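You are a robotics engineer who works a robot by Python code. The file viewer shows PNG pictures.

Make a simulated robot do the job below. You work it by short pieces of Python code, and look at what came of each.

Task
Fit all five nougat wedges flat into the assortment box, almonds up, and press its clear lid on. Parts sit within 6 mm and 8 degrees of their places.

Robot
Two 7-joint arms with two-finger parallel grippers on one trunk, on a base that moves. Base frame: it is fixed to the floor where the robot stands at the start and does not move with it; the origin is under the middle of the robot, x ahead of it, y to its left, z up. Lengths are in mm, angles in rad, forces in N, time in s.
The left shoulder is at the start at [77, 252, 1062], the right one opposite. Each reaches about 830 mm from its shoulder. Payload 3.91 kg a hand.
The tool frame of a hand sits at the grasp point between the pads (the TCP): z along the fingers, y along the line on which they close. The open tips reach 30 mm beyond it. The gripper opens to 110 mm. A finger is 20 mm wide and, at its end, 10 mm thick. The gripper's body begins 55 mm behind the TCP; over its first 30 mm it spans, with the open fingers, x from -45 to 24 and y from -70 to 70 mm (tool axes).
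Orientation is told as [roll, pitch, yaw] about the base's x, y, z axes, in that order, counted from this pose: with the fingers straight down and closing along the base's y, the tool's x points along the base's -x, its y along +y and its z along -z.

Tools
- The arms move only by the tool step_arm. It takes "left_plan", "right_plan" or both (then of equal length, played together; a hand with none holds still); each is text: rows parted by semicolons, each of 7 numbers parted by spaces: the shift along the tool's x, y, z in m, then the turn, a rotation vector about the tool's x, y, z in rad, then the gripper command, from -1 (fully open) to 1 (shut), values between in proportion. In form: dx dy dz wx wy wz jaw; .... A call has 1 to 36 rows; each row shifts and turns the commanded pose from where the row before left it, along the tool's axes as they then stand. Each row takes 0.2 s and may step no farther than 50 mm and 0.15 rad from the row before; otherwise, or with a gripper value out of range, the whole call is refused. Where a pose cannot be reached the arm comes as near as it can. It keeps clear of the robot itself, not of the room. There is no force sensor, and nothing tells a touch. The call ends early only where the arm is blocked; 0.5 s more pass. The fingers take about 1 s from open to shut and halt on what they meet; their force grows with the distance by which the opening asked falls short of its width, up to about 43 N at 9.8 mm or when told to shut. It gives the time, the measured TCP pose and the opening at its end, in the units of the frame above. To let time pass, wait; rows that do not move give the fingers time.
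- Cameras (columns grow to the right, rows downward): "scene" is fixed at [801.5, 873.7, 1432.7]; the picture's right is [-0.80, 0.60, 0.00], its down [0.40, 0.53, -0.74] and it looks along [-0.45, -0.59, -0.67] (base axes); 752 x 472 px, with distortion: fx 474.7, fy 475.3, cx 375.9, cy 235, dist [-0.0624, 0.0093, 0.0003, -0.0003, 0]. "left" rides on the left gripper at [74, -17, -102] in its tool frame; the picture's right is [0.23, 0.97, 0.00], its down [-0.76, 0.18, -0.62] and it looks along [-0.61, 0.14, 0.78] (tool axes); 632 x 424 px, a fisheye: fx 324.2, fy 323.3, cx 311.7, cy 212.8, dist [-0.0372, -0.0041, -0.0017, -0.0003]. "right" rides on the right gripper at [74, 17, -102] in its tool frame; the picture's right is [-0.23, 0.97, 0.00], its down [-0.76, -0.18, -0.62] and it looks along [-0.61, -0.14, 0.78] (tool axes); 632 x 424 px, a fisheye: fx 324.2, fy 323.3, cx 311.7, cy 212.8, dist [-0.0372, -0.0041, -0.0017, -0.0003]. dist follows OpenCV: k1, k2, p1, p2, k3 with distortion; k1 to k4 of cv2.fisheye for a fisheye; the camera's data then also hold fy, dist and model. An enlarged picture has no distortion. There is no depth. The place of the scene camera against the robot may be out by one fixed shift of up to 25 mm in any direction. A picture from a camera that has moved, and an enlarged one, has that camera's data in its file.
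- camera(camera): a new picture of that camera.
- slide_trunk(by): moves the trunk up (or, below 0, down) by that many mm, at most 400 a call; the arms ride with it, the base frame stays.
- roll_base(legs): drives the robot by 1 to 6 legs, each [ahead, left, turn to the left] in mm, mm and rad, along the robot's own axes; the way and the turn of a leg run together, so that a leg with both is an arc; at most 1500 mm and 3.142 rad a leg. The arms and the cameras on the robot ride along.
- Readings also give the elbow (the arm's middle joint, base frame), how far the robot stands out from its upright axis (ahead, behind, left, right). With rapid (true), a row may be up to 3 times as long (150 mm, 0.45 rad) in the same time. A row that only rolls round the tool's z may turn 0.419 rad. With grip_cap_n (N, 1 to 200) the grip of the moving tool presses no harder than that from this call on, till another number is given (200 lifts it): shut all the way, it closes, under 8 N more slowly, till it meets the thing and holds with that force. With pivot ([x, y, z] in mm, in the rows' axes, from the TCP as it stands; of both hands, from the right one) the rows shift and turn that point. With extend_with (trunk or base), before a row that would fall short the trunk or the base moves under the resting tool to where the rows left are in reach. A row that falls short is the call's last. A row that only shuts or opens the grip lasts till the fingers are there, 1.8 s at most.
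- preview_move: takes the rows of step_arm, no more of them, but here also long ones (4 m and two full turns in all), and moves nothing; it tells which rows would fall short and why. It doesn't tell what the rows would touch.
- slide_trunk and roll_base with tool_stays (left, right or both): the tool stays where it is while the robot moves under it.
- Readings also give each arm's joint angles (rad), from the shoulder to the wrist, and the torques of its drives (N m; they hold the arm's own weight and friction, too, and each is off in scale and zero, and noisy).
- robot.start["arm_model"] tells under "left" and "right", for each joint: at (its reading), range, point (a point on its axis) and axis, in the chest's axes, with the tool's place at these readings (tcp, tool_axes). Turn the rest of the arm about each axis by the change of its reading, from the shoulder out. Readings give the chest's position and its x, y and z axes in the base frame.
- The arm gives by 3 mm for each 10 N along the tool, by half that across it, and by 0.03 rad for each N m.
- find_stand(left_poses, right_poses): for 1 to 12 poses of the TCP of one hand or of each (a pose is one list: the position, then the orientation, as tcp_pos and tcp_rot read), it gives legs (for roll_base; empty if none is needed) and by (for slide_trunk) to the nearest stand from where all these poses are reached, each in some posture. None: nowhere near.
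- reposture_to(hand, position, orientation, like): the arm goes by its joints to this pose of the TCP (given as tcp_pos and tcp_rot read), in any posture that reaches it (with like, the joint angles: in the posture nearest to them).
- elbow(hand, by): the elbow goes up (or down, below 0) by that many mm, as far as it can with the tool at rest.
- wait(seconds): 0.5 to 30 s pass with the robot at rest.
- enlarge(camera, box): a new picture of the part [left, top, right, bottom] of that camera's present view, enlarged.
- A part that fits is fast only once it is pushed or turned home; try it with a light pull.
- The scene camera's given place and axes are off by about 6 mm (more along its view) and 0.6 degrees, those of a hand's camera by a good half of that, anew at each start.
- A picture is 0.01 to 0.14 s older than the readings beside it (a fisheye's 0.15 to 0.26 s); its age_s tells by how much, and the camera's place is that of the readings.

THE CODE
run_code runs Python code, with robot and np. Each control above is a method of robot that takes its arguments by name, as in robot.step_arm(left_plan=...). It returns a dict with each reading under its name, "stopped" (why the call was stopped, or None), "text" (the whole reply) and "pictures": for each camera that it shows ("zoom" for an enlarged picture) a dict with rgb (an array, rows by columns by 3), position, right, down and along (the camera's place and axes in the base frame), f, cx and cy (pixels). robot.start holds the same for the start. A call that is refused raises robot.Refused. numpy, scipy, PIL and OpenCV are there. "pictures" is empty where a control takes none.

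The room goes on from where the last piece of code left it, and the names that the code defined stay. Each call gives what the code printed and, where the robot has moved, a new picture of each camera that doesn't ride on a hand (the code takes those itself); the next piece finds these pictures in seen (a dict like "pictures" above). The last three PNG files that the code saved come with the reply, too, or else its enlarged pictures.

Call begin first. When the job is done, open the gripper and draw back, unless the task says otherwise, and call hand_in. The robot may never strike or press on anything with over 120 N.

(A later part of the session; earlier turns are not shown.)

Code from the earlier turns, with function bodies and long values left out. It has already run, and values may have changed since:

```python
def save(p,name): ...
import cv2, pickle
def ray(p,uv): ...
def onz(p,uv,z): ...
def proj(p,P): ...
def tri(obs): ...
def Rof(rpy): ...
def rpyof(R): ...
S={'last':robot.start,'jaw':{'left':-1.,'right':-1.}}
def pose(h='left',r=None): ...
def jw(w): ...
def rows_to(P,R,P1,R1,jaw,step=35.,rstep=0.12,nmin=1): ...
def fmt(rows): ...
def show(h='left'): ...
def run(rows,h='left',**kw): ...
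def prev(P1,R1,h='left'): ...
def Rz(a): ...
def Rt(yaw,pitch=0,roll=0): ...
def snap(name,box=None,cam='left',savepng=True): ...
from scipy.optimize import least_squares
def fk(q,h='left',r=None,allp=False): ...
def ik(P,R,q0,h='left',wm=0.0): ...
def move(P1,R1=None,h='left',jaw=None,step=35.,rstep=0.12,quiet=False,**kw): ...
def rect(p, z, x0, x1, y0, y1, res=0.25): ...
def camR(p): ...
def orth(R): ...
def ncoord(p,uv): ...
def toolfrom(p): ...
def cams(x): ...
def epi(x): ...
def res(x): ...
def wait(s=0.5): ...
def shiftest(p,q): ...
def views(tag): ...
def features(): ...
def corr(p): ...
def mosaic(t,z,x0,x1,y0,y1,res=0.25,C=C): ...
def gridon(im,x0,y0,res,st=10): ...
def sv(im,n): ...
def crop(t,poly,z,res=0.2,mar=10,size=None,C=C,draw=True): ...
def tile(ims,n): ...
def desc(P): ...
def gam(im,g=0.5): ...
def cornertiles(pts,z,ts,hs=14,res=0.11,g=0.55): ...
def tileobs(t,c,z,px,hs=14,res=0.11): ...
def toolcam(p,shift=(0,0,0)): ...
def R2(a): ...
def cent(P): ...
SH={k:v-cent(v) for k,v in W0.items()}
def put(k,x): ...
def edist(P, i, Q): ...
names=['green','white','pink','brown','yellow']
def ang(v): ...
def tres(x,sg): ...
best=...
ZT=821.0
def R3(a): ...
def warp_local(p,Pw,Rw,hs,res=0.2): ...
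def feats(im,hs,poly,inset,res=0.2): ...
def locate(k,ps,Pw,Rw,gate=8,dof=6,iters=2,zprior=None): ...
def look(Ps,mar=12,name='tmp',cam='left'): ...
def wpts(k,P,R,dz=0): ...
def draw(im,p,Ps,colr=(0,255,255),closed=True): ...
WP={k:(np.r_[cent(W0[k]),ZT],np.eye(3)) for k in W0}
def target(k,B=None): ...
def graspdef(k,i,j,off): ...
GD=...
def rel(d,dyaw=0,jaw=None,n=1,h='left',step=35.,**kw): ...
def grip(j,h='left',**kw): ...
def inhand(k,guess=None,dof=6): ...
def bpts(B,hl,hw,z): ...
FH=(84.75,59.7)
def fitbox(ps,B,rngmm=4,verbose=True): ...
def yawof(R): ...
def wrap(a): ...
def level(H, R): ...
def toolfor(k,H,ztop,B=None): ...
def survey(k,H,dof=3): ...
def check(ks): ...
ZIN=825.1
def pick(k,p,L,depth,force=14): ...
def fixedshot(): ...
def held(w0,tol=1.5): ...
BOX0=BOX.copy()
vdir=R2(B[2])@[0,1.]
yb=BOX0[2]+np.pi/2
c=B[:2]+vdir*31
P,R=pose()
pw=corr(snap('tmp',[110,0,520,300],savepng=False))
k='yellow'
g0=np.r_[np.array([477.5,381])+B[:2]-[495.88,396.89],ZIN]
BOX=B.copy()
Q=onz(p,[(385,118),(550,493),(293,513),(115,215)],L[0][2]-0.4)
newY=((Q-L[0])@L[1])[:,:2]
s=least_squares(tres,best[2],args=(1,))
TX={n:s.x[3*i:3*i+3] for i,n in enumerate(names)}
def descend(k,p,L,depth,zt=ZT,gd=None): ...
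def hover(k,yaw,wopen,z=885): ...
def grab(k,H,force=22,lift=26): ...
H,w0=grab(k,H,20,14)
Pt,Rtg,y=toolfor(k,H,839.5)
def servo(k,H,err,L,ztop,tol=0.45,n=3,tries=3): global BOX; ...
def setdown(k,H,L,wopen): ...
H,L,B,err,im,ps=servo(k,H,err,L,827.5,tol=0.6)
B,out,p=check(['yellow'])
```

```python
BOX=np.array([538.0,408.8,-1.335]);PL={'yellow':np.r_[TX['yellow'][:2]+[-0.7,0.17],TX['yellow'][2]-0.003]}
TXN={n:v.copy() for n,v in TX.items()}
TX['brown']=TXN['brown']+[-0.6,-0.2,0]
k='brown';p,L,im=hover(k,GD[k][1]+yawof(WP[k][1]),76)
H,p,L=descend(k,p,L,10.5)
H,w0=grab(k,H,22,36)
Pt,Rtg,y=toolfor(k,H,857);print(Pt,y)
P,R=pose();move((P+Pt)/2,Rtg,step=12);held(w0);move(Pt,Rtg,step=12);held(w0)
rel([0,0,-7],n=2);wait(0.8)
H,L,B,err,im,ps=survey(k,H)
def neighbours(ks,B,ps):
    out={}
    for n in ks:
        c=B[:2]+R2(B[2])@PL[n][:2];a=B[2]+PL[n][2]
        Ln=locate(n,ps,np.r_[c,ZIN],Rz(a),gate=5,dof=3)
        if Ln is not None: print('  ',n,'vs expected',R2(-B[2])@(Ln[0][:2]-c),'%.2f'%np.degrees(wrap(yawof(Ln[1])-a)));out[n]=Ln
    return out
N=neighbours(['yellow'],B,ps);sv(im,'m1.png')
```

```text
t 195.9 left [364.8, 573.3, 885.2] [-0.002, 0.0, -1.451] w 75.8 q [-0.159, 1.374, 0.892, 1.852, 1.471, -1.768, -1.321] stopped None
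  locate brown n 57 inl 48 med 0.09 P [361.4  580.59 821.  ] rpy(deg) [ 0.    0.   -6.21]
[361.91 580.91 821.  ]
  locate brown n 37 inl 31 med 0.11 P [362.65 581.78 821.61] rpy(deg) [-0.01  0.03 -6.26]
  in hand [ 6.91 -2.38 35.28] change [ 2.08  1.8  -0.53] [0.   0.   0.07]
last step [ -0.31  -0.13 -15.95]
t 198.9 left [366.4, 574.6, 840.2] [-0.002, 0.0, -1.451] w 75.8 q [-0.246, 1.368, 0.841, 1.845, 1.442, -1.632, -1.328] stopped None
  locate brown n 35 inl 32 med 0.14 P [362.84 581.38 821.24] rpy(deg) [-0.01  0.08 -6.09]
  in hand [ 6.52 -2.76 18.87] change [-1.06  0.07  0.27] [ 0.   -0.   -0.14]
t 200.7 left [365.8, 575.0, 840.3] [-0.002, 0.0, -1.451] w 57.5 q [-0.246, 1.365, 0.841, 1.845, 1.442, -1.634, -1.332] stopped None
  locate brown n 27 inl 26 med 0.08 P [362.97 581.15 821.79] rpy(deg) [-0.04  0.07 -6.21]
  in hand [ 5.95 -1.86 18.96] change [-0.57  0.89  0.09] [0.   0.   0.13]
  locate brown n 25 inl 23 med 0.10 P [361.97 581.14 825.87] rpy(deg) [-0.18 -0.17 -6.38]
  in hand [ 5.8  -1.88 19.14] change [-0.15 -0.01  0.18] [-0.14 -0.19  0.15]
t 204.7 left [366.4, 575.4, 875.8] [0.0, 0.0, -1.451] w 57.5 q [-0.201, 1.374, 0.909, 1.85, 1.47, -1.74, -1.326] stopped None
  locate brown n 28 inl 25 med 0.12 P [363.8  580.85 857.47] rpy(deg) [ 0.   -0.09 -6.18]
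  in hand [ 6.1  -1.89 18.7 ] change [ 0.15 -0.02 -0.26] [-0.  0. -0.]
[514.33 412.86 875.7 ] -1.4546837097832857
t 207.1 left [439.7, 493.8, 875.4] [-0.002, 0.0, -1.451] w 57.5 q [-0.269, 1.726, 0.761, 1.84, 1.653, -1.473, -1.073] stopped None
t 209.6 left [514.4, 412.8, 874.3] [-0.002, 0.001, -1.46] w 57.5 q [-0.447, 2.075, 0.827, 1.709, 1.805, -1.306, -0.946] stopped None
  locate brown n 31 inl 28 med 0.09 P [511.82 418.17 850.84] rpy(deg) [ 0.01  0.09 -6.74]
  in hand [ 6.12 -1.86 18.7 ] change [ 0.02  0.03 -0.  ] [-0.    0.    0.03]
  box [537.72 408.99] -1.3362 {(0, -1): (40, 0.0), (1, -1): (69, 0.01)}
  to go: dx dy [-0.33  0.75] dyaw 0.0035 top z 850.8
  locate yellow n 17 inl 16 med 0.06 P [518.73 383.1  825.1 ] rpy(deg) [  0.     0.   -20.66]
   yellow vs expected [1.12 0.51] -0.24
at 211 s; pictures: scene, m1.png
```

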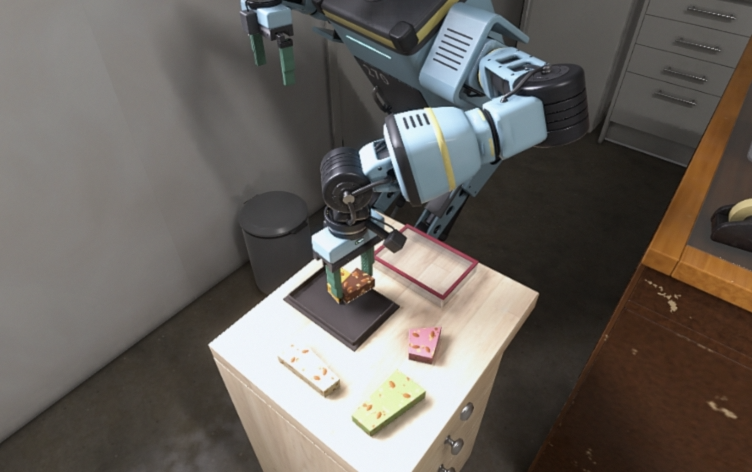

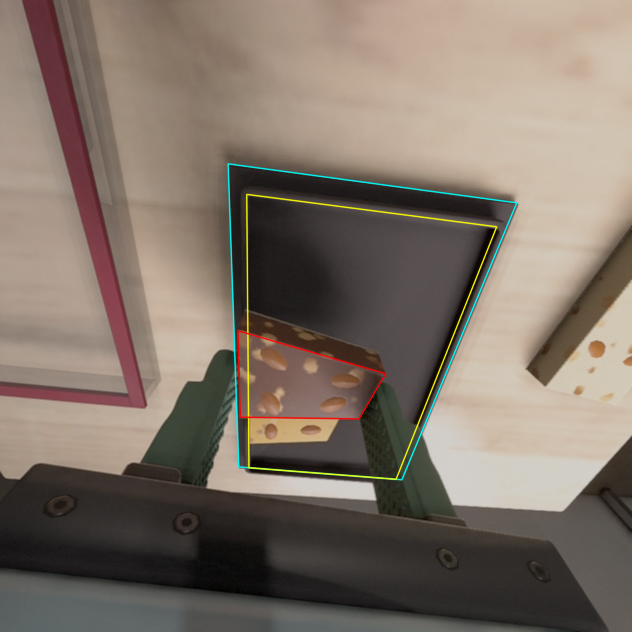

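```python
H,L,B,err,im,ps=servo(k,H,err,L,848.5,tol=0.7,n=2,tries=2)
H,L,B,err,im,ps=servo(k,H,np.zeros(3),L,836,tol=0.7,n=4,tries=2);N=neighbours(['yellow'],B,ps)
p=look(wpts(k,*L),50);sv(gam(p['rgb'],0.65),'m1.png')
```

```text
locate brown n 34 inl 32 med 0.10 P [511.29 419.3  847.53] rpy(deg) [ 0.    0.11 -6.77]
  in hand [ 6.13 -1.87 18.7 ] change [ 0.02 -0.01  0.  ] [ 0.   -0.   -0.02]
  box [538.36 409.53] -1.3383 {(0, -1): (39, 0.0), (1, 1): (74, 0.15), (1, -1): (70, 0.17)}
  to go: dx dy [0.85 0.21] dyaw 0.0020 top z 847.5
  locate brown n 41 inl 37 med 0.09 P [511.56 420.29 847.2 ] rpy(deg) [ 0.08  0.2  -6.26]
  in hand [ 6.14 -1.91 18.7 ] change [ 0.01 -0.03  0.  ] [-0.    0.    0.07]
  box [537.98 409.85] -1.3362 {(0, -1): (39, -0.0), (1, 1): (72, 0.1), (1, -1): (66, 0.1)}
  to go: dx dy [ 0.19 -0.51] dyaw -0.0048 top z 847.2
  locate brown n 32 inl 29 med 0.11 P [511.98 419.87 836.38] rpy(deg) [ 0.05  0.11 -6.26]
  in hand [ 6.09 -1.89 18.7 ] change [-0.05  0.02 -0.  ] [-0.    0.    0.01]
  box [538.52 409.64] -1.3369 {(0, -1): (40, -0.01), (1, 1): (71, 0.13), (1, -1): (59, 0.38)}
  to go: dx dy [ 0.32 -0.29] dyaw -0.0055 top z 836.4
  locate yellow n 25 inl 24 med 0.09 P [518.77 384.43 825.1 ] rpy(deg) [  0.     0.   -20.36]
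   yellow vs expected [ 0.3  -0.06] 0.10
at 216 s; pictures: scene, m1.png
```

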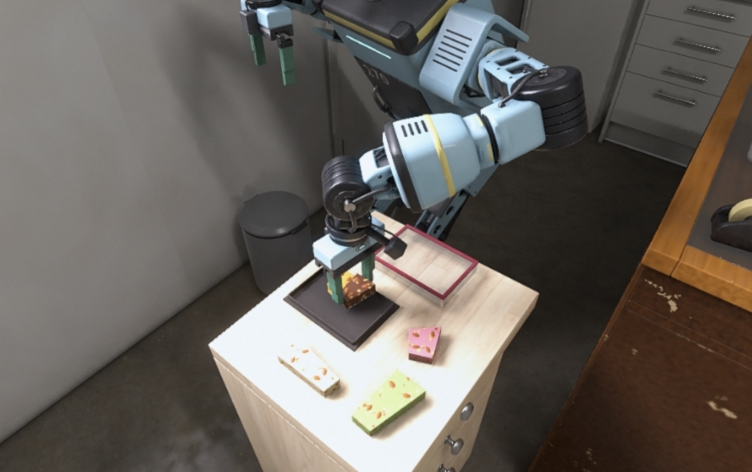

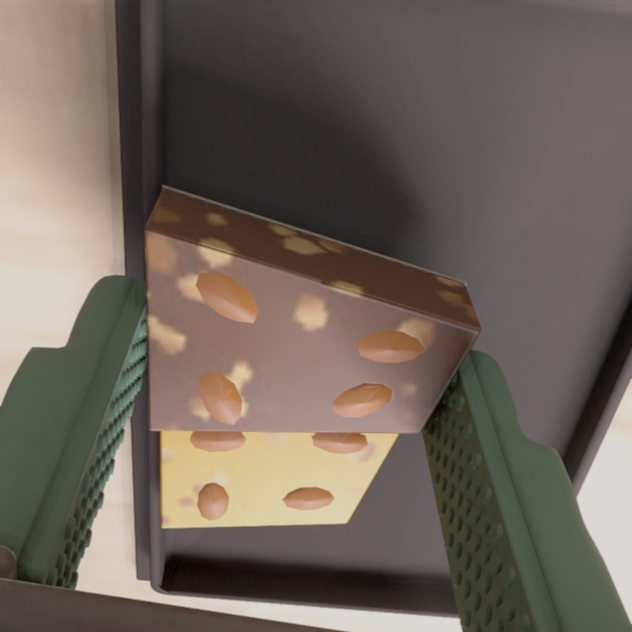

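```python
H,L,B,err,im,ps=servo(k,H,np.zeros(3),L,827.5,tol=0.8,n=3,tries=2)
setdown(k,H,L,66)
B,out,p=check(['yellow','brown']);sv(gam(p['rgb'],0.7),'m1.png')
def upd(B,out):
    for n,Ln in out.items(): PL[n]=np.r_[R2(-B[2])@(Ln[0][:2]-B[:2]),yawof(Ln[1])-B[2]];print(n,PL[n][:2]-TXN[n][:2],'%.2f'%np.degrees(wrap(PL[n][2]-TXN[n][2])))
upd(B,out)
```

```text
locate brown n 34 inl 32 med 0.11 P [512.21 420.55 826.65] rpy(deg) [ 0.05  0.16 -6.29]
  in hand [ 6.13 -1.89 18.7 ] change [ 0.04 -0.    0.  ] [ 0.   -0.   -0.01]
  box [538.34 410.4 ] -1.3361 {(0, -1): (39, 0.0), (1, -1): (54, -0.0)}
  to go: dx dy [-0.11 -0.23] dyaw -0.0041 top z 826.7
t 218.4 left [515.3, 415.2, 844.7] [-0.004, 0.002, -1.45] w 57.5 q [-0.504, 2.084, 0.803, 1.698, 1.78, -1.234, -0.939] stopped None
  locate brown n 38 inl 32 med 0.10 P [512.59 419.99 825.29] rpy(deg) [ 0.01  0.19 -6.29]
  in hand [ 5.88 -1.87 19.35] change [-0.25  0.03  0.65] [-0.  0.  0.]
t 222.3 left [512.3, 415.9, 914.3] [-0.004, 0.002, -1.45] w 66.0 q [-0.365, 2.077, 0.833, 1.695, 1.848, -1.386, -0.96] stopped None
  box [538.43 409.12] -1.3356 {(0, -1): (47, -0.01), (1, 1): (69, 0.2), (1, -1): (89, 0.1)}
  locate yellow n 106 inl 81 med 0.12 P [518.96 383.87 824.84] rpy(deg) [  0.    0.  -20.2]
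yellow off in box frame [-0.32  0.34] deg 0.00 z 824.8
  locate brown n 180 inl 161 med 0.07 P [512.32 419.19 824.64] rpy(deg) [ 0.    0.   -6.15]
brown off in box frame [-0.13  0.16] deg 0.35 z 824.6
yellow [-0.32  0.34] 0.00
brown [-0.73 -0.04] 0.35
at 222 s; pictures: scene, m1.png
```

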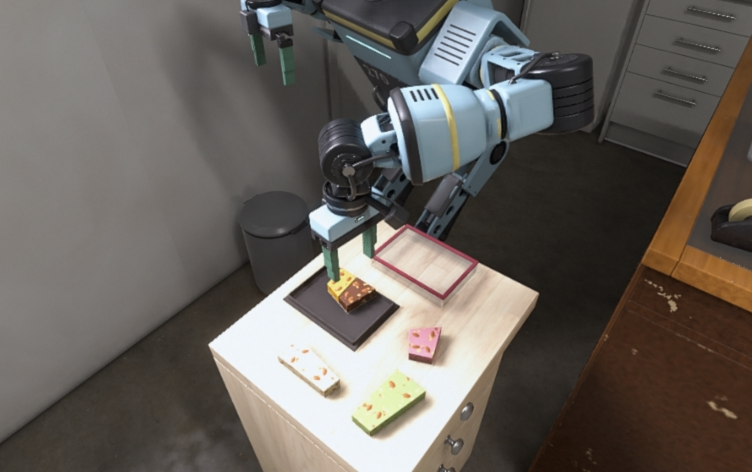

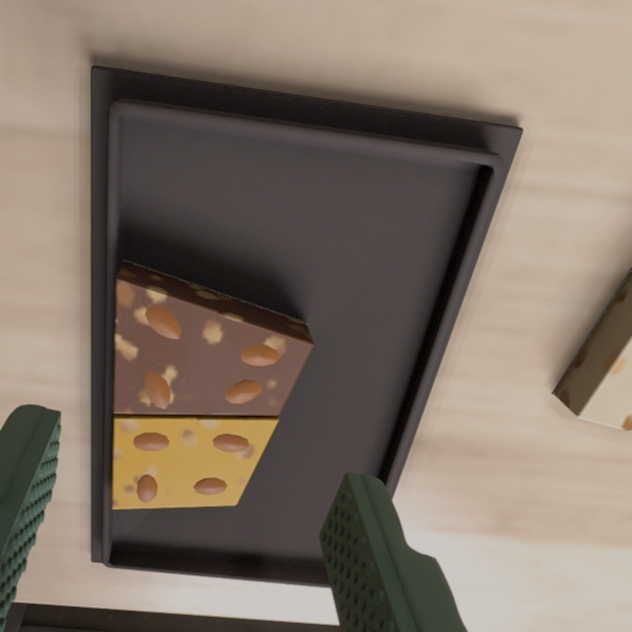

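```python
TX['pink']=TXN['pink']+[-0.2,0.3,0]
k='pink';p,L,im=hover(k,GD[k][1],74)
H,p,L=descend(k,p,L,14)
H,w0=grab(k,H,20,34)
Pt,Rtg,y=toolfor(k,H,856);print(Pt,y)
P,R=pose();move((P+Pt)/2,Rt((rpyof(R)[2]+y)/2),step=12,rstep=0.08);held(w0);move(Pt,Rtg,step=12,rstep=0.08);held(w0)
rel([0,0,-6],n=2);wait(0.8)
H,L,B,err,im,ps=survey(k,H)
N=neighbours(['yellow','brown'],B,ps);sv(im,'m1.png')
```

```text
t 225.8 left [490.4, 561.9, 884.6] [0.0, 0.005, -0.731] w 73.7 q [-0.333, 1.878, 0.735, 1.464, 1.778, -1.414, -0.628] stopped None
  locate pink n 92 inl 69 med 0.17 P [483.68 566.63 821.  ] rpy(deg) [ 0.    0.   -0.08]
[483.19 565.48 821.  ]
  locate pink n 67 inl 45 med 0.12 P [483.47 566.05 820.43] rpy(deg) [-0.   -0.01 -0.02]
  in hand [ 6.82 -2.52 36.19] change [ 0.11 -0.29  1.15] [ 0.    0.   -0.03]
last step [ -0.4   -0.46 -19.98]
t 229.0 left [490.7, 563.0, 836.7] [0.0, 0.005, -0.731] w 73.7 q [-0.433, 1.89, 0.703, 1.454, 1.784, -1.285, -0.634] stopped None
  locate pink n 60 inl 50 med 0.09 P [484.44 565.48 820.84] rpy(deg) [-0.02 -0.02 -0.01]
  in hand [ 6.6  -2.42 16.43] change [-0.74  0.13  0.12] [-0.    0.    0.04]
t 231.4 left [490.6, 563.0, 836.7] [0.0, 0.003, -0.731] w 53.8 q [-0.433, 1.89, 0.703, 1.454, 1.784, -1.285, -0.635] stopped None
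  locate pink n 53 inl 47 med 0.07 P [484.88 566.07 821.05] rpy(deg) [-0.08 -0.07 -0.16]
  in hand [ 6.61 -1.63 16.23] change [ 0.01  0.79 -0.21] [-0.    0.    0.15]
  locate pink n 51 inl 46 med 0.10 P [484.42 566.22 824.27] rpy(deg) [-0.04 -0.24 -0.15]
  in hand [ 6.62 -1.63 16.16] change [ 0.01  0.   -0.06] [-0.14 -0.1  -0.03]
t 235.4 left [490.1, 563.4, 871.0] [0.0, 0.003, -0.731] w 53.8 q [-0.353, 1.881, 0.714, 1.463, 1.784, -1.374, -0.632] stopped None
  locate pink n 47 inl 38 med 0.10 P [484.02 566.38 855.6 ] rpy(deg) [-0.12 -0.06 -0.2 ]
  in hand [ 6.72 -1.66 15.99] change [ 0.11 -0.02 -0.23] [-0.    0.    0.03]
[570.65 412.09 871.99] 0.22224503556464192
t 237.5 left [529.8, 487.4, 870.6] [0.001, -0.005, -0.257] w 53.8 q [-0.45, 2.047, 0.763, 1.503, 1.847, -1.292, 0.01] stopped None
t 239.5 left [570.7, 412.3, 871.8] [0.001, 0.004, 0.224] w 53.8 q [-0.51, 2.265, 0.771, 1.449, 1.951, -1.234, 0.602] stopped None
  locate pink n 14 inl 14 med 0.06 P [564.74 408.39 851.05] rpy(deg) [ 0.05  0.06 54.35]
  in hand [ 6.75 -1.67 15.99] change [ 0.04 -0.02  0.  ] [ 0.   -0.   -0.03]
  box [538.12 408.87] -1.3366 {(0, 1): (53, 0.0), (1, -1): (43, -0.0)}
  to go: dx dy [-0.15  0.63] dyaw -0.0013 top z 851.0
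  locate yellow n 37 inl 31 med 0.13 P [518.67 383.97 825.1 ] rpy(deg) [  0.    0.  -20.2]
   yellow vs expected [-0.32  0.12] 0.06
  locate brown n 68 inl 60 med 0.08 P [512.09 419.3  825.1 ] rpy(deg) [ 0.    0.   -6.27]
   brown vs expected [-0.31  0.15] -0.07
at 241 s; pictures: scene, m1.png
```

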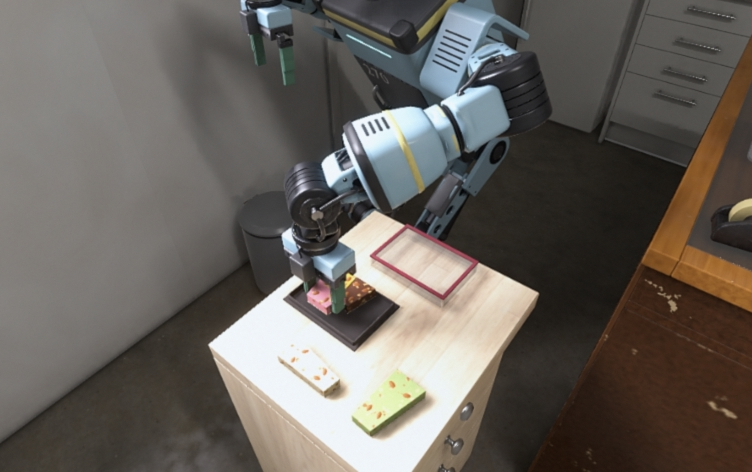

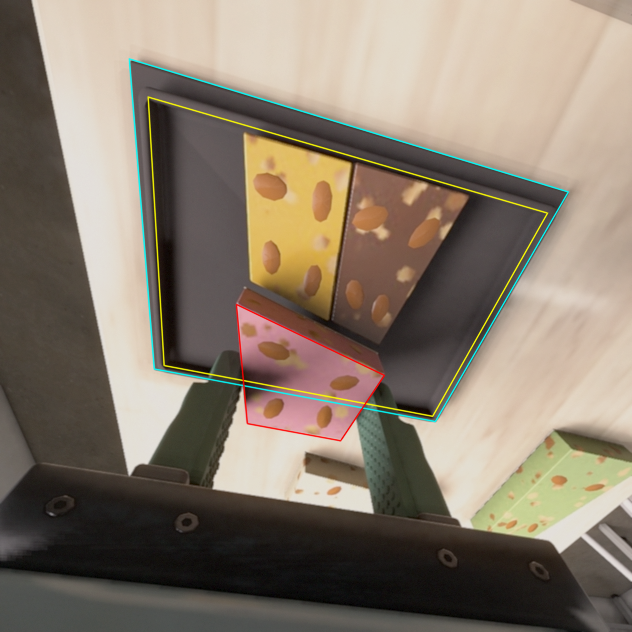

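```python
H,L,B,err,im,ps=servo(k,H,err*0.6,L,848,tol=0.6,n=2,tries=2)
H,L,B,err,im,ps=servo(k,H,np.zeros(3),L,836,tol=0.7,n=4,tries=2);N=neighbours(['yellow','brown'],B,ps)
p=look(wpts(k,*L),50);sv(gam(p['rgb'],0.65),'m1.png')
```

```text
locate pink n 14 inl 13 med 0.09 P [563.75 408.97 847.43] rpy(deg) [ 0.08  0.07 54.39]
  in hand [ 6.73 -1.62 15.99] change [-0.02  0.05 -0.  ] [ 0.    0.   -0.03]
  box [537.86 408.78] -1.3365 {(0, 1): (53, 0.0), (1, -1): (42, 0.0)}
  to go: dx dy [ 0.57 -0.03] dyaw -0.0019 top z 847.4
  locate pink n 20 inl 19 med 0.10 P [564.03 409.58 837.89] rpy(deg) [ 0.05  0.07 54.36]
  in hand [ 6.75 -1.66 15.99] change [ 0.02 -0.04  0.  ] [-0.    0.    0.01]
  box [537.93 408.29] -1.3367 {(0, 1): (53, 0.0), (1, -1): (39, -0.0)}
  to go: dx dy [ 0.36 -1.14] dyaw -0.0016 top z 837.9
  locate pink n 20 inl 18 med 0.09 P [565.05 409.01 836.44] rpy(deg) [ 0.06  0.02 54.43]
  in hand [ 6.75 -1.67 15.99] change [-0.   -0.01 -0.  ] [ 0.    0.   -0.06]
  box [538.26 409.92] -1.3366 {(0, 1): (53, 0.0), (1, -1): (40, 0.0)}
  to go: dx dy [-0.32  1.06] dyaw -0.0027 top z 836.4
  locate yellow n 28 inl 26 med 0.06 P [518.8  384.94 825.1 ] rpy(deg) [  0.     0.   -20.41]
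   yellow vs expected [-0.23  0.1 ] -0.14
  locate brown n 74 inl 63 med 0.08 P [512.21 420.25 825.1 ] rpy(deg) [ 0.    0.   -6.18]
   brown vs expected [-0.21  0.1 ] 0.03
at 246 s; pictures: scene, m1.png
```

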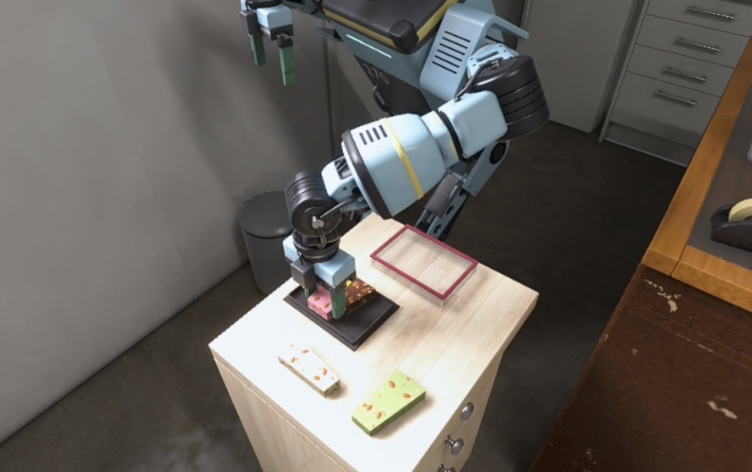

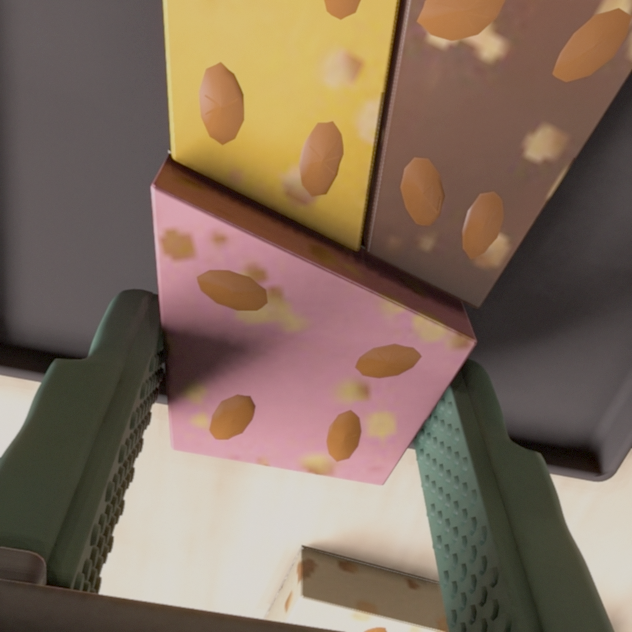

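```python
def servo(k,H,err,L,ztop,tol=0.45,n=3,tries=3,gain=0.55):
    for i in range(tries):
        err=err*gain
        P,R=pose();arm=L[0][:2]-P[:2];d=err[:2]-(R2(err[2])@arm-arm)
        rel([d[0],d[1],(ztop-L[0][2]) if i==0 else 0],err[2],n=n if i==0 else 2);wait(0.7);held(w0)
        H,L,B,err,im,ps=survey(k,H)
        if np.linalg.norm(err[:2])<tol and abs(err[2])<0.008: break
    return H,L,B,err,im,ps
H,L,B,err,im,ps=servo(k,H,err,L,827.3,tol=0.55,n=4,tries=4);N=neighbours(['yellow','brown'],B,ps)
p=look(wpts(k,*L),50);sv(gam(p['rgb'],0.65),'m1.png')
```

```text
locate pink n 17 inl 16 med 0.08 P [564.52 409.03 827.58] rpy(deg) [ 0.1   0.05 54.38]
  in hand [ 6.78 -1.65 15.99] change [0.03 0.02 0.  ] [-0.   -0.    0.02]
  box [537.81 409.53] -1.3371 {(0, 1): (53, -0.0), (1, -1): (36, 0.0)}
  to go: dx dy [-0.24  0.64] dyaw -0.0023 top z 827.6
  locate pink n 19 inl 18 med 0.08 P [564.55 409.01 827.69] rpy(deg) [ 0.09  0.05 54.36]
  in hand [ 6.81 -1.67 15.99] change [ 0.03 -0.01  0.  ] [-0.   -0.    0.02]
  box [537.84 409.49] -1.3373 {(0, 1): (53, 0.0), (1, -1): (36, 0.0)}
  to go: dx dy [-0.24  0.62] dyaw -0.0021 top z 827.7
  locate pink n 18 inl 17 med 0.11 P [564.58 409.02 827.69] rpy(deg) [ 0.09  0.05 54.4 ]
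  in hand [ 6.77 -1.66 15.99] change [-0.04  0.   -0.  ] [ 0.    0.   -0.04]
  box [537.85 409.48] -1.3372 {(0, 1): (53, 0.0), (1, -1): (36, 0.0)}
  to go: dx dy [-0.26  0.6 ] dyaw -0.0028 top z 827.7
  locate pink n 19 inl 16 med 0.09 P [563.83 410.32 826.33] rpy(deg) [ 0.08  0.11 54.37]
  in hand [ 6.8  -1.7  15.99] change [ 0.03 -0.03  0.  ] [-0.    0.    0.08]
  box [537.3  409.89] -1.3363 {(0, 1): (53, -0.0), (1, -1): (35, 0.0)}
  to go: dx dy [-0.06 -0.27] dyaw -0.0014 top z 826.3
  locate yellow n 31 inl 30 med 0.13 P [517.74 384.71 825.1 ] rpy(deg) [  0.     0.   -20.42]
   yellow vs expected [-0.08 -0.05] -0.17
  locate brown n 83 inl 71 med 0.15 P [511.22 419.84 825.1 ] rpy(deg) [ 0.    0.   -6.15]
   brown vs expected [ 0.14 -0.01] 0.04
at 251 s; pictures: scene, m1.png
```

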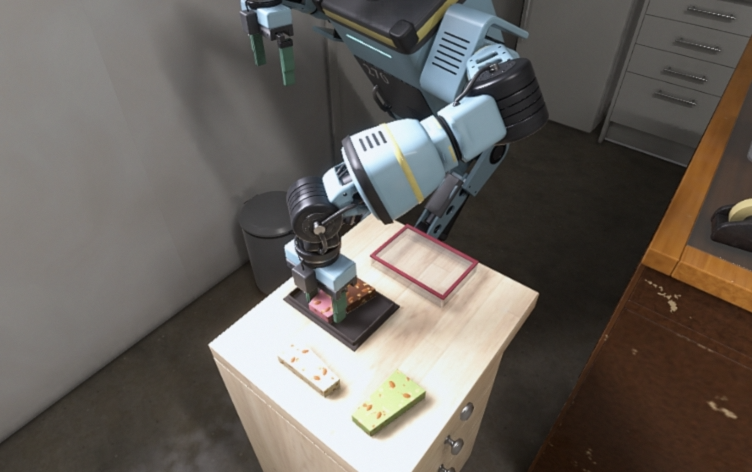

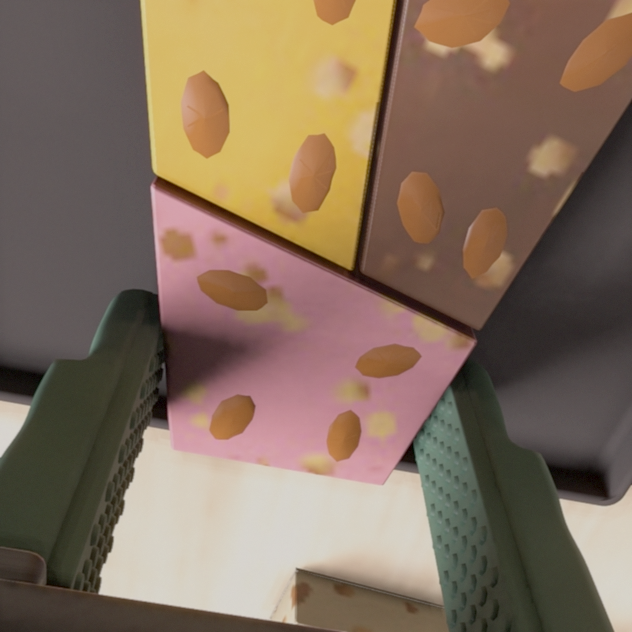

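```python
setdown(k,H,L,63)
move([555,410,930],Rt(0.24,0.25));wait(0.8)
B,out,p=check(['yellow','brown','pink']);upd(B,out)
def boxmap(ps,B,z,res=0.2,hl=90,hw=65):
    us=np.arange(-hl,hl,res);vs=np.arange(hw,-hw,-res);U,Vv=np.meshgrid(us,vs)
    P=np.c_[np.c_[U.ravel(),Vv.ravel()]@R2(B[2]).T+B[:2],np.full(U.size,z)];im=None
    for p in ps:
        uv=proj(p,P).astype(np.float32);a=cv2.remap(p['rgb'],uv[:,0].reshape(U.shape),uv[:,1].reshape(U.shape),cv2.INTER_CUBIC)
        if im is None: im=a
        else:
            m=cv2.erode((a.sum(2)>0).astype(np.uint8),np.ones((7,7)))>0;im[m]=a[m]
    return im
def bdraw(im,poly,colr,res=0.2,hl=90,hw=65): cv2.polylines(im,[(np.c_[(poly[:,0]+hl)/res,(hw-poly[:,1])/res]*16).astype(np.int32)],True,colr,1,cv2.LINE_AA,4)
im=gam(boxmap([p],B,ZIN),0.6).copy()
for n in PL: bdraw(im,put(n,PL[n]),(0,255,255))
for n in ['green','white']: bdraw(im,put(n,TX[n]),(255,0,0))
sv(im,'m1.png')
im=gam(boxmap([p],B,812.3),0.5).copy();bdraw(im,np.array([[76.2,51.2],[-76.2,51.2],[-76.2,-51.2],[76.2,-51.2]]),(255,255,0));sv(im,'m2.png')
```

```text
t 252.2 left [570.8, 413.0, 841.4] [0.0, 0.001, 0.221] w 53.8 q [-0.567, 2.269, 0.759, 1.442, 1.937, -1.171, 0.6] stopped None
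  locate pink n 16 inl 13 med 0.09 P [564.47 409.76 824.47] rpy(deg) [ 0.04  0.04 54.25]
  in hand [ 6.61 -1.68 16.81] change [-0.2   0.02  0.82] [ 0.   -0.   -0.33]
t 256.6 left [570.6, 412.1, 911.4] [-0.001, 0.0, 0.213] w 62.8 q [-0.438, 2.265, 0.778, 1.44, 1.981, -1.311, 0.579] stopped None
t 257.6 left [555.3, 410.9, 930.6] [-0.003, 0.254, 0.245] w 62.8 q [-0.485, 2.346, 0.798, 1.255, 2.164, -1.567, 0.492] stopped None
  box [538.03 409.54] -1.3364 {(0, 1): (61, 0.11), (0, -1): (58, 0.59), (1, 1): (62, 0.68), (1, -1): (67, 0.12)}
  locate yellow n 105 inl 100 med 0.09 P [518.6  384.49 825.56] rpy(deg) [  0.     0.   -20.23]
yellow off in box frame [-0.49  0.45] deg 0.02 z 825.6
  locate brown n 229 inl 186 med 0.09 P [511.96 419.88 825.5 ] rpy(deg) [ 0.    0.   -6.12]
brown off in box frame [-0.36  0.25] deg 0.42 z 825.5
  locate pink n 120 inl 105 med 0.09 P [564.62 410.24 825.33] rpy(deg) [ 0.    0.   54.27]
pink off in box frame [-0.49  0.24] deg -0.02 z 825.3
yellow [-0.49  0.45] 0.02
brown [-0.96  0.05] 0.42
pink [-0.69  0.54] -0.02
at 258 s; pictures: scene, m1.png, m2.png
```

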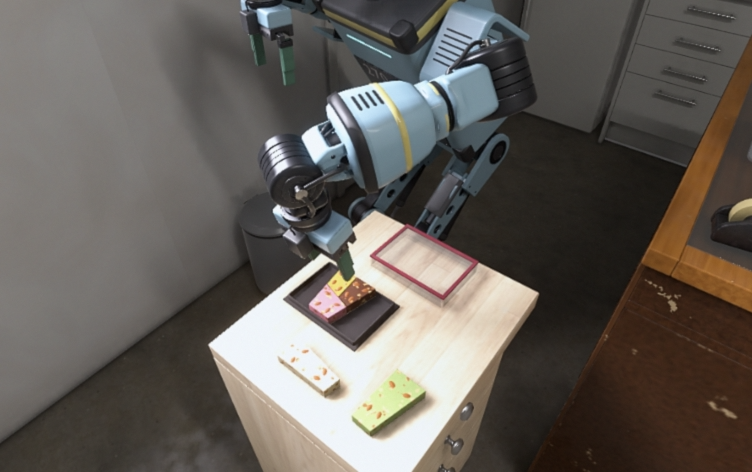

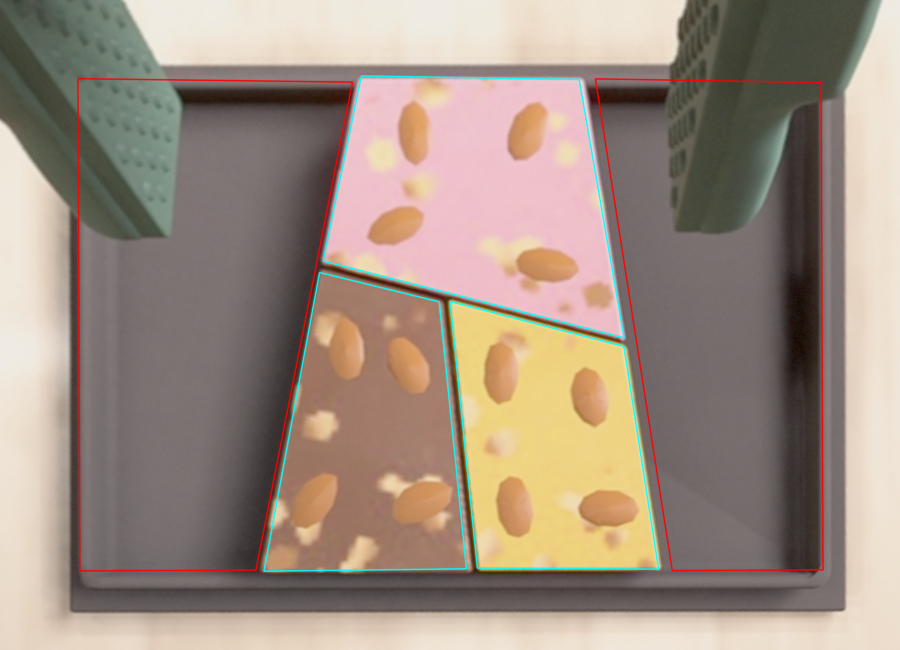

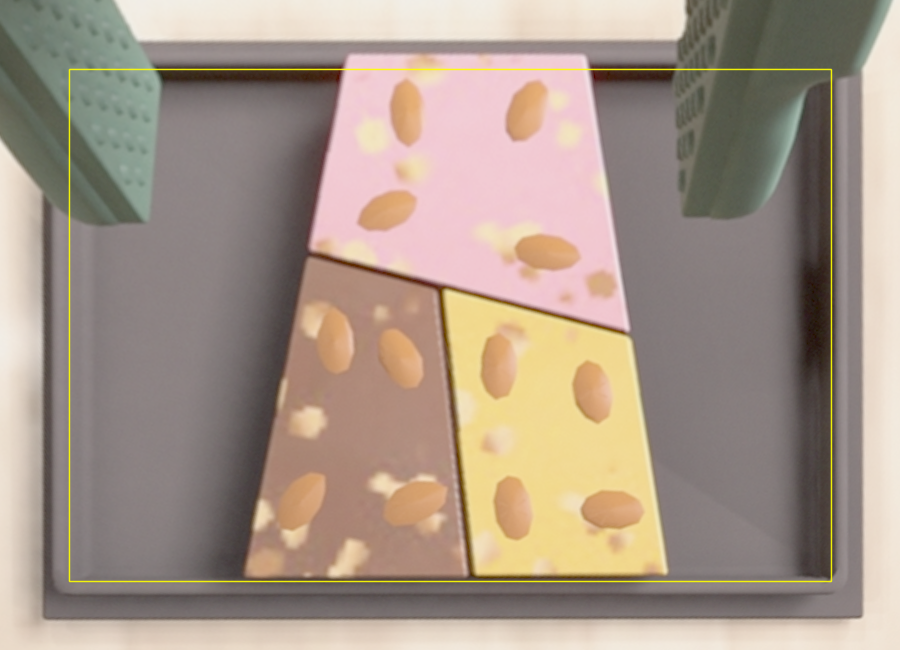

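```python
BOX=np.array([538.0,409.3,-1.3365])
TX['green']=TXN['green']+[-0.4,0.1,0]
k='green'
g,a,w=GD[k];gb=R2(TX[k][2])@g;print(gb);GD[k]=(R2(-TX[k][2])@(gb+[-2,0]),a,w)
p,L,im=hover(k,a-np.pi,110)
H,p,L=descend(k,p,L,10.5)
H,w0=grab(k,H,24,36)
Pt,Rtg,y=toolfor(k,H,857);print(Pt,y)
P,R=pose();y0=rpyof(R)[2]
for f in (0.33,0.66,1.0):
    move(P+(Pt-P)*f,Rt(y0+(y-y0)*f),step=12,rstep=0.08);held(w0)
rel([0,0,-7],n=2);wait(0.8)
H,L,B,err,im,ps=survey(k,H)
N=neighbours(['pink','brown'],B,ps);sv(im,'m1.png')
```

```text
[-0.01 -3.55]
t 263.2 left [592.5, 610.2, 883.4] [0.002, -0.001, -1.374] w 109.8 q [-0.785, 2.279, 0.963, 0.618, 2.014, -1.447, -1.691] stopped None
  locate green n 218 inl 199 med 0.10 P [589.02 612.   821.  ] rpy(deg) [0.   0.   0.03]
[588.92 610.99 821.  ]
  locate green n 216 inl 206 med 0.07 P [589.64 611.8  820.88] rpy(deg) [ 0.02 -0.01  0.11]
  in hand [ 1.58 -3.86 35.97] change [0.12 0.27 0.67] [-0.    0.   -0.02]
last step [ -0.16  -0.51 -16.44]
t 266.2 left [594.1, 610.9, 839.8] [0.001, -0.002, -1.383] w 109.8 q [-0.88, 2.288, 0.977, 0.595, 2.039, -1.372, -1.714] stopped None
  locate green n 203 inl 196 med 0.06 P [589.97 611.94 820.66] rpy(deg) [ 0.02 -0.04  0.12]
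  in hand [ 1.89 -3.81 19.63] change [0.13 0.43 0.72] [ 0.   -0.    0.07]
t 267.9 left [593.6, 611.2, 840.7] [0.001, -0.002, -1.383] w 98.5 q [-0.88, 2.286, 0.977, 0.597, 2.037, -1.372, -1.714] stopped None
  locate green n 203 inl 193 med 0.06 P [589.91 612.09 821.05] rpy(deg) [ 0.02 -0.05  0.12]
  in hand [ 1.8  -3.62 19.75] change [-0.08  0.19  0.13] [ 0.   -0.    0.01]
  locate green n 186 inl 180 med 0.06 P [589.75 611.35 823.77] rpy(deg) [ 0.    0.03 -0.02]
  in hand [ 1.8  -3.6  19.73] change [-0.01  0.01 -0.02] [0.05 0.01 0.02]
t 272.0 left [593.9, 610.3, 875.7] [0.001, -0.002, -1.383] w 98.5 q [-0.801, 2.279, 0.969, 0.613, 2.016, -1.433, -1.703] stopped None
  locate green n 200 inl 192 med 0.07 P [589.04 611.46 855.99] rpy(deg) [ 0.05 -0.05  0.02]
  in hand [ 1.8  -3.6  19.77] change [-0.    0.02  0.02] [-0.    0.   -0.01]
[525.64 461.56 876.77] 1.7966894886811913
t 275.3 left [571.3, 561.2, 875.0] [0.001, 0.0, -0.337] w 98.5 q [-0.606, 2.155, 0.831, 1.061, 1.962, -1.342, -0.389] stopped None
t 278.3 left [548.4, 512.7, 877.2] [0.004, -0.002, 0.715] w 98.5 q [-0.49, 2.105, 0.756, 1.34, 1.911, -1.3, 0.866] stopped None
t 281.5 left [526.4, 461.8, 877.4] [0.001, 0.002, 1.803] w 98.5 q [-0.354, 2.117, 0.625, 1.566, 1.918, -1.229, 2.126] stopped None
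  locate green n 185 inl 172 med 0.08 P [530.09 459.82 850.23] rpy(deg) [   0.11   -0.02 -177.46]
  in hand [ 1.81 -3.61 19.77] change [ 0.01 -0.01  0.  ] [ 0.    0.   -0.07]
  box [537.84 409.26] -1.3360 {(1, 1): (25, 0.05), (1, -1): (54, 0.04)}
  to go: dx dy [-0.73  0.74] dyaw -0.0051 top z 850.2
  locate pink n 46 inl 32 med 0.18 P [564.56 408.39 825.1 ] rpy(deg) [ 0.    0.   54.25]
   pink vs expected [ 1.57 -0.24] -0.05
  locate brown n 116 inl 102 med 0.12 P [512.24 418.02 825.1 ] rpy(deg) [ 0.    0.   -6.24]
   brown vs expected [1.63 0.1 ] -0.14
at 283 s; pictures: scene, m1.png
```

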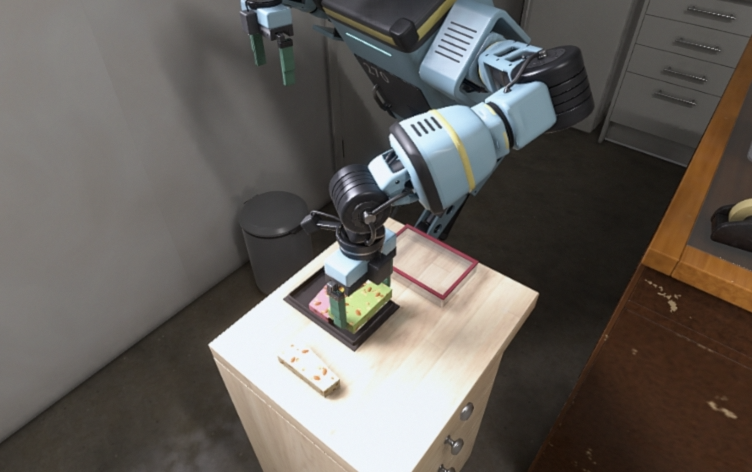

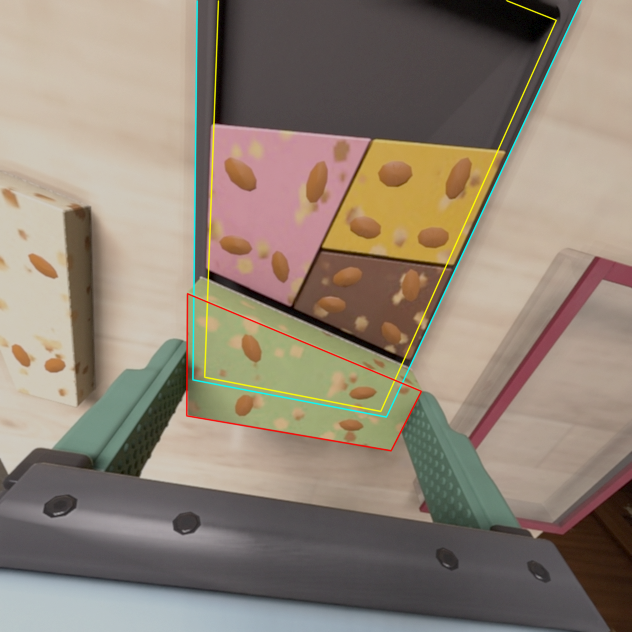

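```python
REF=[]
def survey(k,H,dof=3):
    H,p,L=inhand(k,H,dof=dof)
    ps=[corr(snap('tmp',b,savepng=False)) for b in [[100,0,320,220],[300,0,520,220],[100,90,320,310],[300,90,520,310]]]
    pw=corr(snap('tmp',[110,0,520,300],savepng=False))
    B=fitbox(ps,BOX)
    if REF:
        pn=corr(snap('tmp',[220,0,440,160],savepng=False));du=[]
        for n in REF:
            c=B[:2]+R2(B[2])@PL[n][:2];a=B[2]+PL[n][2]
            Ln=locate(n,[pn],np.r_[c,ZIN],Rz(a),gate=5,dof=3)
            if Ln is not None: du.append(R2(-B[2])@(Ln[0][:2]-c))
        print('  neighbours',np.array(du).tolist());B[:2]+=R2(B[2])@[np.mean(du,0)[0],0]
    c,a=target(k,B);err=np.r_[c-L[0][:2],wrap(a-yawof(L[1]))]
    print('  to go: dx dy',err[:2],'dyaw %.4f'%err[2],'top z %.1f'%L[0][2])
    im=gam(pw['rgb'],0.7).copy();draw(im,pw,bpts(B,*FH,803.7));draw(im,pw,bpts(B,76.2,51.2,812),(255,255,0));draw(im,pw,wpts(k,*L),(255,0,0))
    return H,L,B,err,im,ps
REF=['pink','brown']
H,L,B,err,im,ps=survey(k,H)
H,L,B,err,im,ps=servo(k,H,err,L,847.8,tol=0.55,n=2,tries=4,gain=0.7)
p=look(wpts(k,*L),30);sv(gam(p['rgb'],0.65),'m1.png')
```

```text
locate green n 196 inl 188 med 0.09 P [530.09 459.83 850.23] rpy(deg) [   0.11   -0.02 -177.48]
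  in hand [ 1.81 -3.61 19.77] change [-0.   -0.01 -0.  ] [-0.   -0.    0.02]
  box [537.84 409.26] -1.3360 {(1, 1): (25, 0.05), (1, -1): (54, 0.04)}
  locate pink n 40 inl 32 med 0.14 P [564.55 408.41 825.1 ] rpy(deg) [ 0.   0.  54.2]
  locate brown n 60 inl 53 med 0.14 P [512.23 418.03 825.1 ] rpy(deg) [ 0.    0.   -6.25]
  neighbours [[1.551390608559796, -0.24473977540227826], [1.6239986235214443, 0.09648373478976055]]
  to go: dx dy [-0.36 -0.81] dyaw -0.0047 top z 850.2
  locate green n 186 inl 174 med 0.09 P [530.64 459.87 848.02] rpy(deg) [   0.11   -0.02 -177.44]
  in hand [ 1.79 -3.64 19.77] change [-0.01 -0.03 -0.  ] [ 0.    0.   -0.01]
  box [538.29 409.37] -1.3354 {(1, 1): (24, 0.05), (1, -1): (53, 0.01)}
  locate pink n 33 inl 25 med 0.17 P [564.75 409.5  825.1 ] rpy(deg) [ 0.    0.   54.33]
  locate brown n 67 inl 58 med 0.14 P [512.45 419.09 825.1 ] rpy(deg) [ 0.    0.   -6.22]
  neighbours [[0.5505738107943805, -0.2579429030515807], [0.6272638410031341, 0.09863442767721348]]
  to go: dx dy [-0.72  0.23] dyaw -0.0048 top z 848.0
  locate green n 193 inl 186 med 0.08 P [530.64 459.87 848.06] rpy(deg) [   0.11   -0.02 -177.45]
  in hand [ 1.79 -3.64 19.77] change [-0.    0.01 -0.  ] [-0. -0.  0.]
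  box [538.29 409.37] -1.3354 {(1, 1): (24, 0.05), (1, -1): (53, 0.0)}
  locate pink n 36 inl 30 med 0.12 P [564.76 409.51 825.1 ] rpy(deg) [ 0.    0.   54.27]
  locate brown n 60 inl 54 med 0.13 P [512.45 419.09 825.1 ] rpy(deg) [ 0.    0.   -6.16]
  neighbours [[0.536039415029369, -0.24263963338790379], [0.6332675544289486, 0.10826591329022457]]
  to go: dx dy [-0.73  0.23] dyaw -0.0048 top z 848.1
  locate green n 194 inl 182 med 0.09 P [528.9  459.67 848.88] rpy(deg) [   0.06   -0.01 -177.97]
  in hand [ 1.79 -3.63 19.77] change [-0.    0.01  0.  ] [-0. -0.  0.]
  box [537.76 409.24] -1.3353 {(1, 1): (25, 0.3), (1, -1): (53, 0.05)}
  locate pink n 36 inl 31 med 0.11 P [564.34 409.48 825.1 ] rpy(deg) [ 0.    0.   54.25]
  locate brown n 60 inl 53 med 0.10 P [511.89 419.13 825.1 ] rpy(deg) [ 0.    0.   -6.25]
  neighbours [[0.4742155054641854, -0.11903269853725972], [0.458793536083563, 0.11509553515241686]]
  to go: dx dy [0.45 0.42] dyaw 0.0045 top z 848.9
  locate green n 190 inl 176 med 0.08 P [528.92 459.72 848.49] rpy(deg) [   0.07   -0.07 -177.95]
  in hand [ 1.79 -3.63 19.77] change [-0.  0. -0.] [ 0.    0.   -0.02]
  box [537.71 409.23] -1.3354 {(1, 1): (25, 0.3), (1, -1): (53, 0.06)}
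  locate pink n 33 inl 27 med 0.12 P [564.32 409.52 825.1 ] rpy(deg) [ 0.    0.   54.25]
  locate brown n 58 inl 54 med 0.08 P [511.87 419.16 825.1 ] rpy(deg) [ 0.    0.   -6.21]
  neighbours [[0.4259409478532561, -0.07071520325303639], [0.4275956532581484, 0.1549089916468489]]
  to go: dx dy [0.37 0.39] dyaw 0.0041 top z 848.5
at 288 s; pictures: scene, m1.png
```

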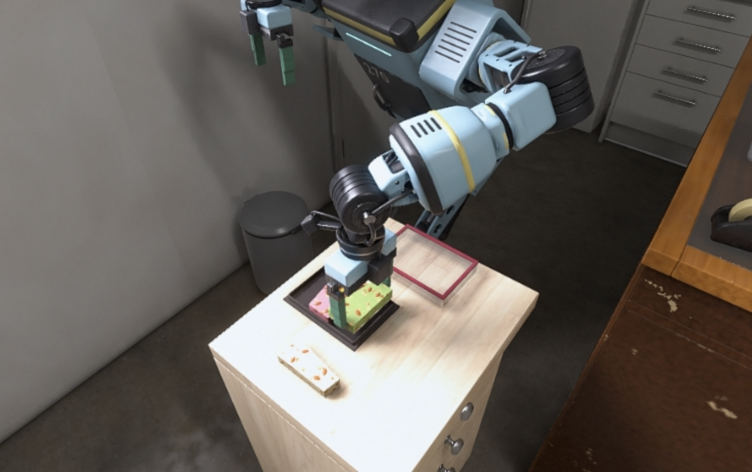

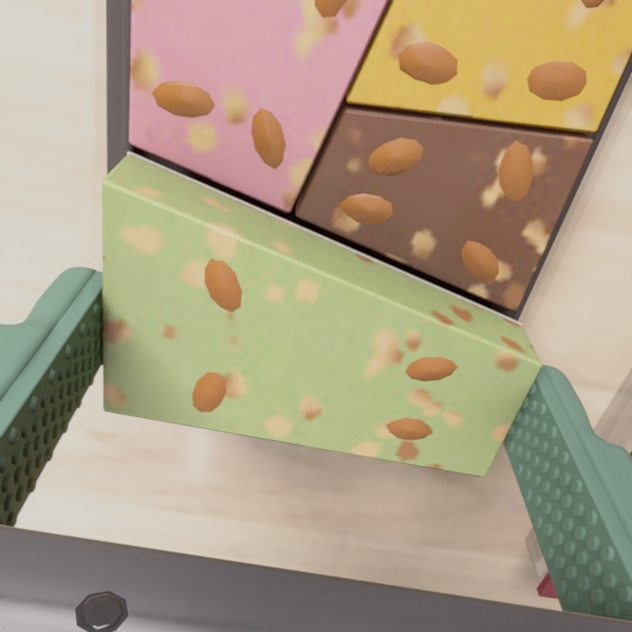

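```python
H,L,B,err,im,ps=servo(k,H,err*0.5,L,841,tol=0.9,n=3,tries=2)
H,L,B,err,im,ps=servo(k,H,err*0.5,L,835,tol=0.8,n=3,tries=3)
H,L,B,err,im,ps=servo(k,H,err*0.5,L,830,tol=5,n=3,tries=1);inhand(k,H,dof=6)
p=look(wpts(k,*L),30);sv(gam(p['rgb'],0.65),'m1.png')
```

```text
locate green n 185 inl 175 med 0.08 P [529.11 458.79 845.1 ] rpy(deg) [   0.21    0.24 -177.95]
  in hand [ 1.8  -3.61 19.77] change [0.02 0.01 0.  ] [ 0.   -0.   -0.01]
  box [537.27 409.12] -1.3352 {(1, -1): (53, -0.01)}
  locate pink n 28 inl 24 med 0.11 P [564.58 408.84 825.1 ] rpy(deg) [ 0.    0.   54.32]
  locate brown n 57 inl 48 med 0.12 P [511.81 418.51 825.1 ] rpy(deg) [ 0.    0.   -6.37]
  neighbours [[1.1524723009660278, 0.4697409570153226], [1.0444108537048307, 0.39721744480827953]]
  to go: dx dy [-0.11  0.56] dyaw 0.0043 top z 845.1
  locate green n 46 inl 13 med 0.44 P [529.19 461.01 834.94] rpy(deg) [   0.32    0.5  -178.49]
  in hand [ 0.17 -3.56 19.76] change [-1.63  0.05 -0.01] [-0.    0.01  0.67]
  box [537.62 409.21] -1.3354 {(1, 1): (26, 0.01), (1, -1): (6, 0.09)}
  locate pink n 36 inl 26 med 0.17 P [565.19 407.02 825.1 ] rpy(deg) [ 0.    0.   54.35]
  locate brown n 61 inl 55 med 0.11 P [512.17 416.22 825.1 ] rpy(deg) [ 0.    0.   -6.26]
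  neighbours [[3.0603966926279265, 0.28458835180197545], [3.3561982524162626, -0.14835641199973876]]
  to go: dx dy [ 0.67 -3.62] dyaw 0.0136 top z 834.9
  locate green n 37 inl 9 med 0.52 P [530.15 459.86 835.22] rpy(deg) [   0.28    0.57 -178.07]
  in hand [ 0.19 -3.55 19.76] change [0.02 0.02 0.  ] [-0.    0.    0.09]
  box [538.26 409.36] -1.3447 {(1, 1): (24, 0.08), (1, -1): (10, 0.13)}
  locate pink n 37 inl 30 med 0.11 P [566.36 406.06 825.1 ] rpy(deg) [ 0.    0.   54.37]
  locate brown n 64 inl 57 med 0.08 P [512.68 415.   825.1 ] rpy(deg) [ 0.    0.   -5.76]
  neighbours [[4.019946545986355, 0.6290621241681639], [4.8784661130942455, -0.6958209214373446]]
  to go: dx dy [ 1.07 -3.46] dyaw -0.0031 top z 835.2
  locate green n 40 inl 12 med 0.44 P [530.71 458.65 834.69] rpy(deg) [   0.28    0.53 -178.09]
  in hand [ 0.13 -3.55 19.76] change [-0.06 -0.   -0.  ] [ 0.   -0.   -0.06]
  box [537.87 409.27] -1.3411 {(1, 1): (23, 0.06), (1, -1): (14, 0.09)}
few matches 1
few matches 0
  neighbours []
numpy/_core/fromnumeric.py:3860: RuntimeWarning: Mean of empty slice.
  return _methods._mean(a, axis=axis, dtype=dtype,
numpy/_core/_methods.py:144: RuntimeWarning: invalid value encountered in scalar divide
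  ret = ret.dtype.type(ret / rcount)
Traceback (most recent call last):
  File "code47", line 3, in <module>
    H,L,B,err,im,ps=servo(k,H,err*0.5,L,835,tol=0.8,n=3,tries=3)
                    ~~~~~^^^^^^^^^^^^^^^^^^^^^^^^^^^^^^^^^^^^^^^
  File "code43", line 7, in servo
    H,L,B,err,im,ps=survey(k,H)
                    ~~~~~~^^^^^
  File "code46", line 14, in survey
    print('  neighbours',np.array(du).tolist());B[:2]+=R2(B[2])@[np.mean(du,0)[0],0]
                                                                 ~~~~~~~~~~~~~^^^
IndexError: invalid index to scalar variable.
at 295 s; pictures: scene, 870_zoom.png, 871_zoom.png, 872_zoom.png
```

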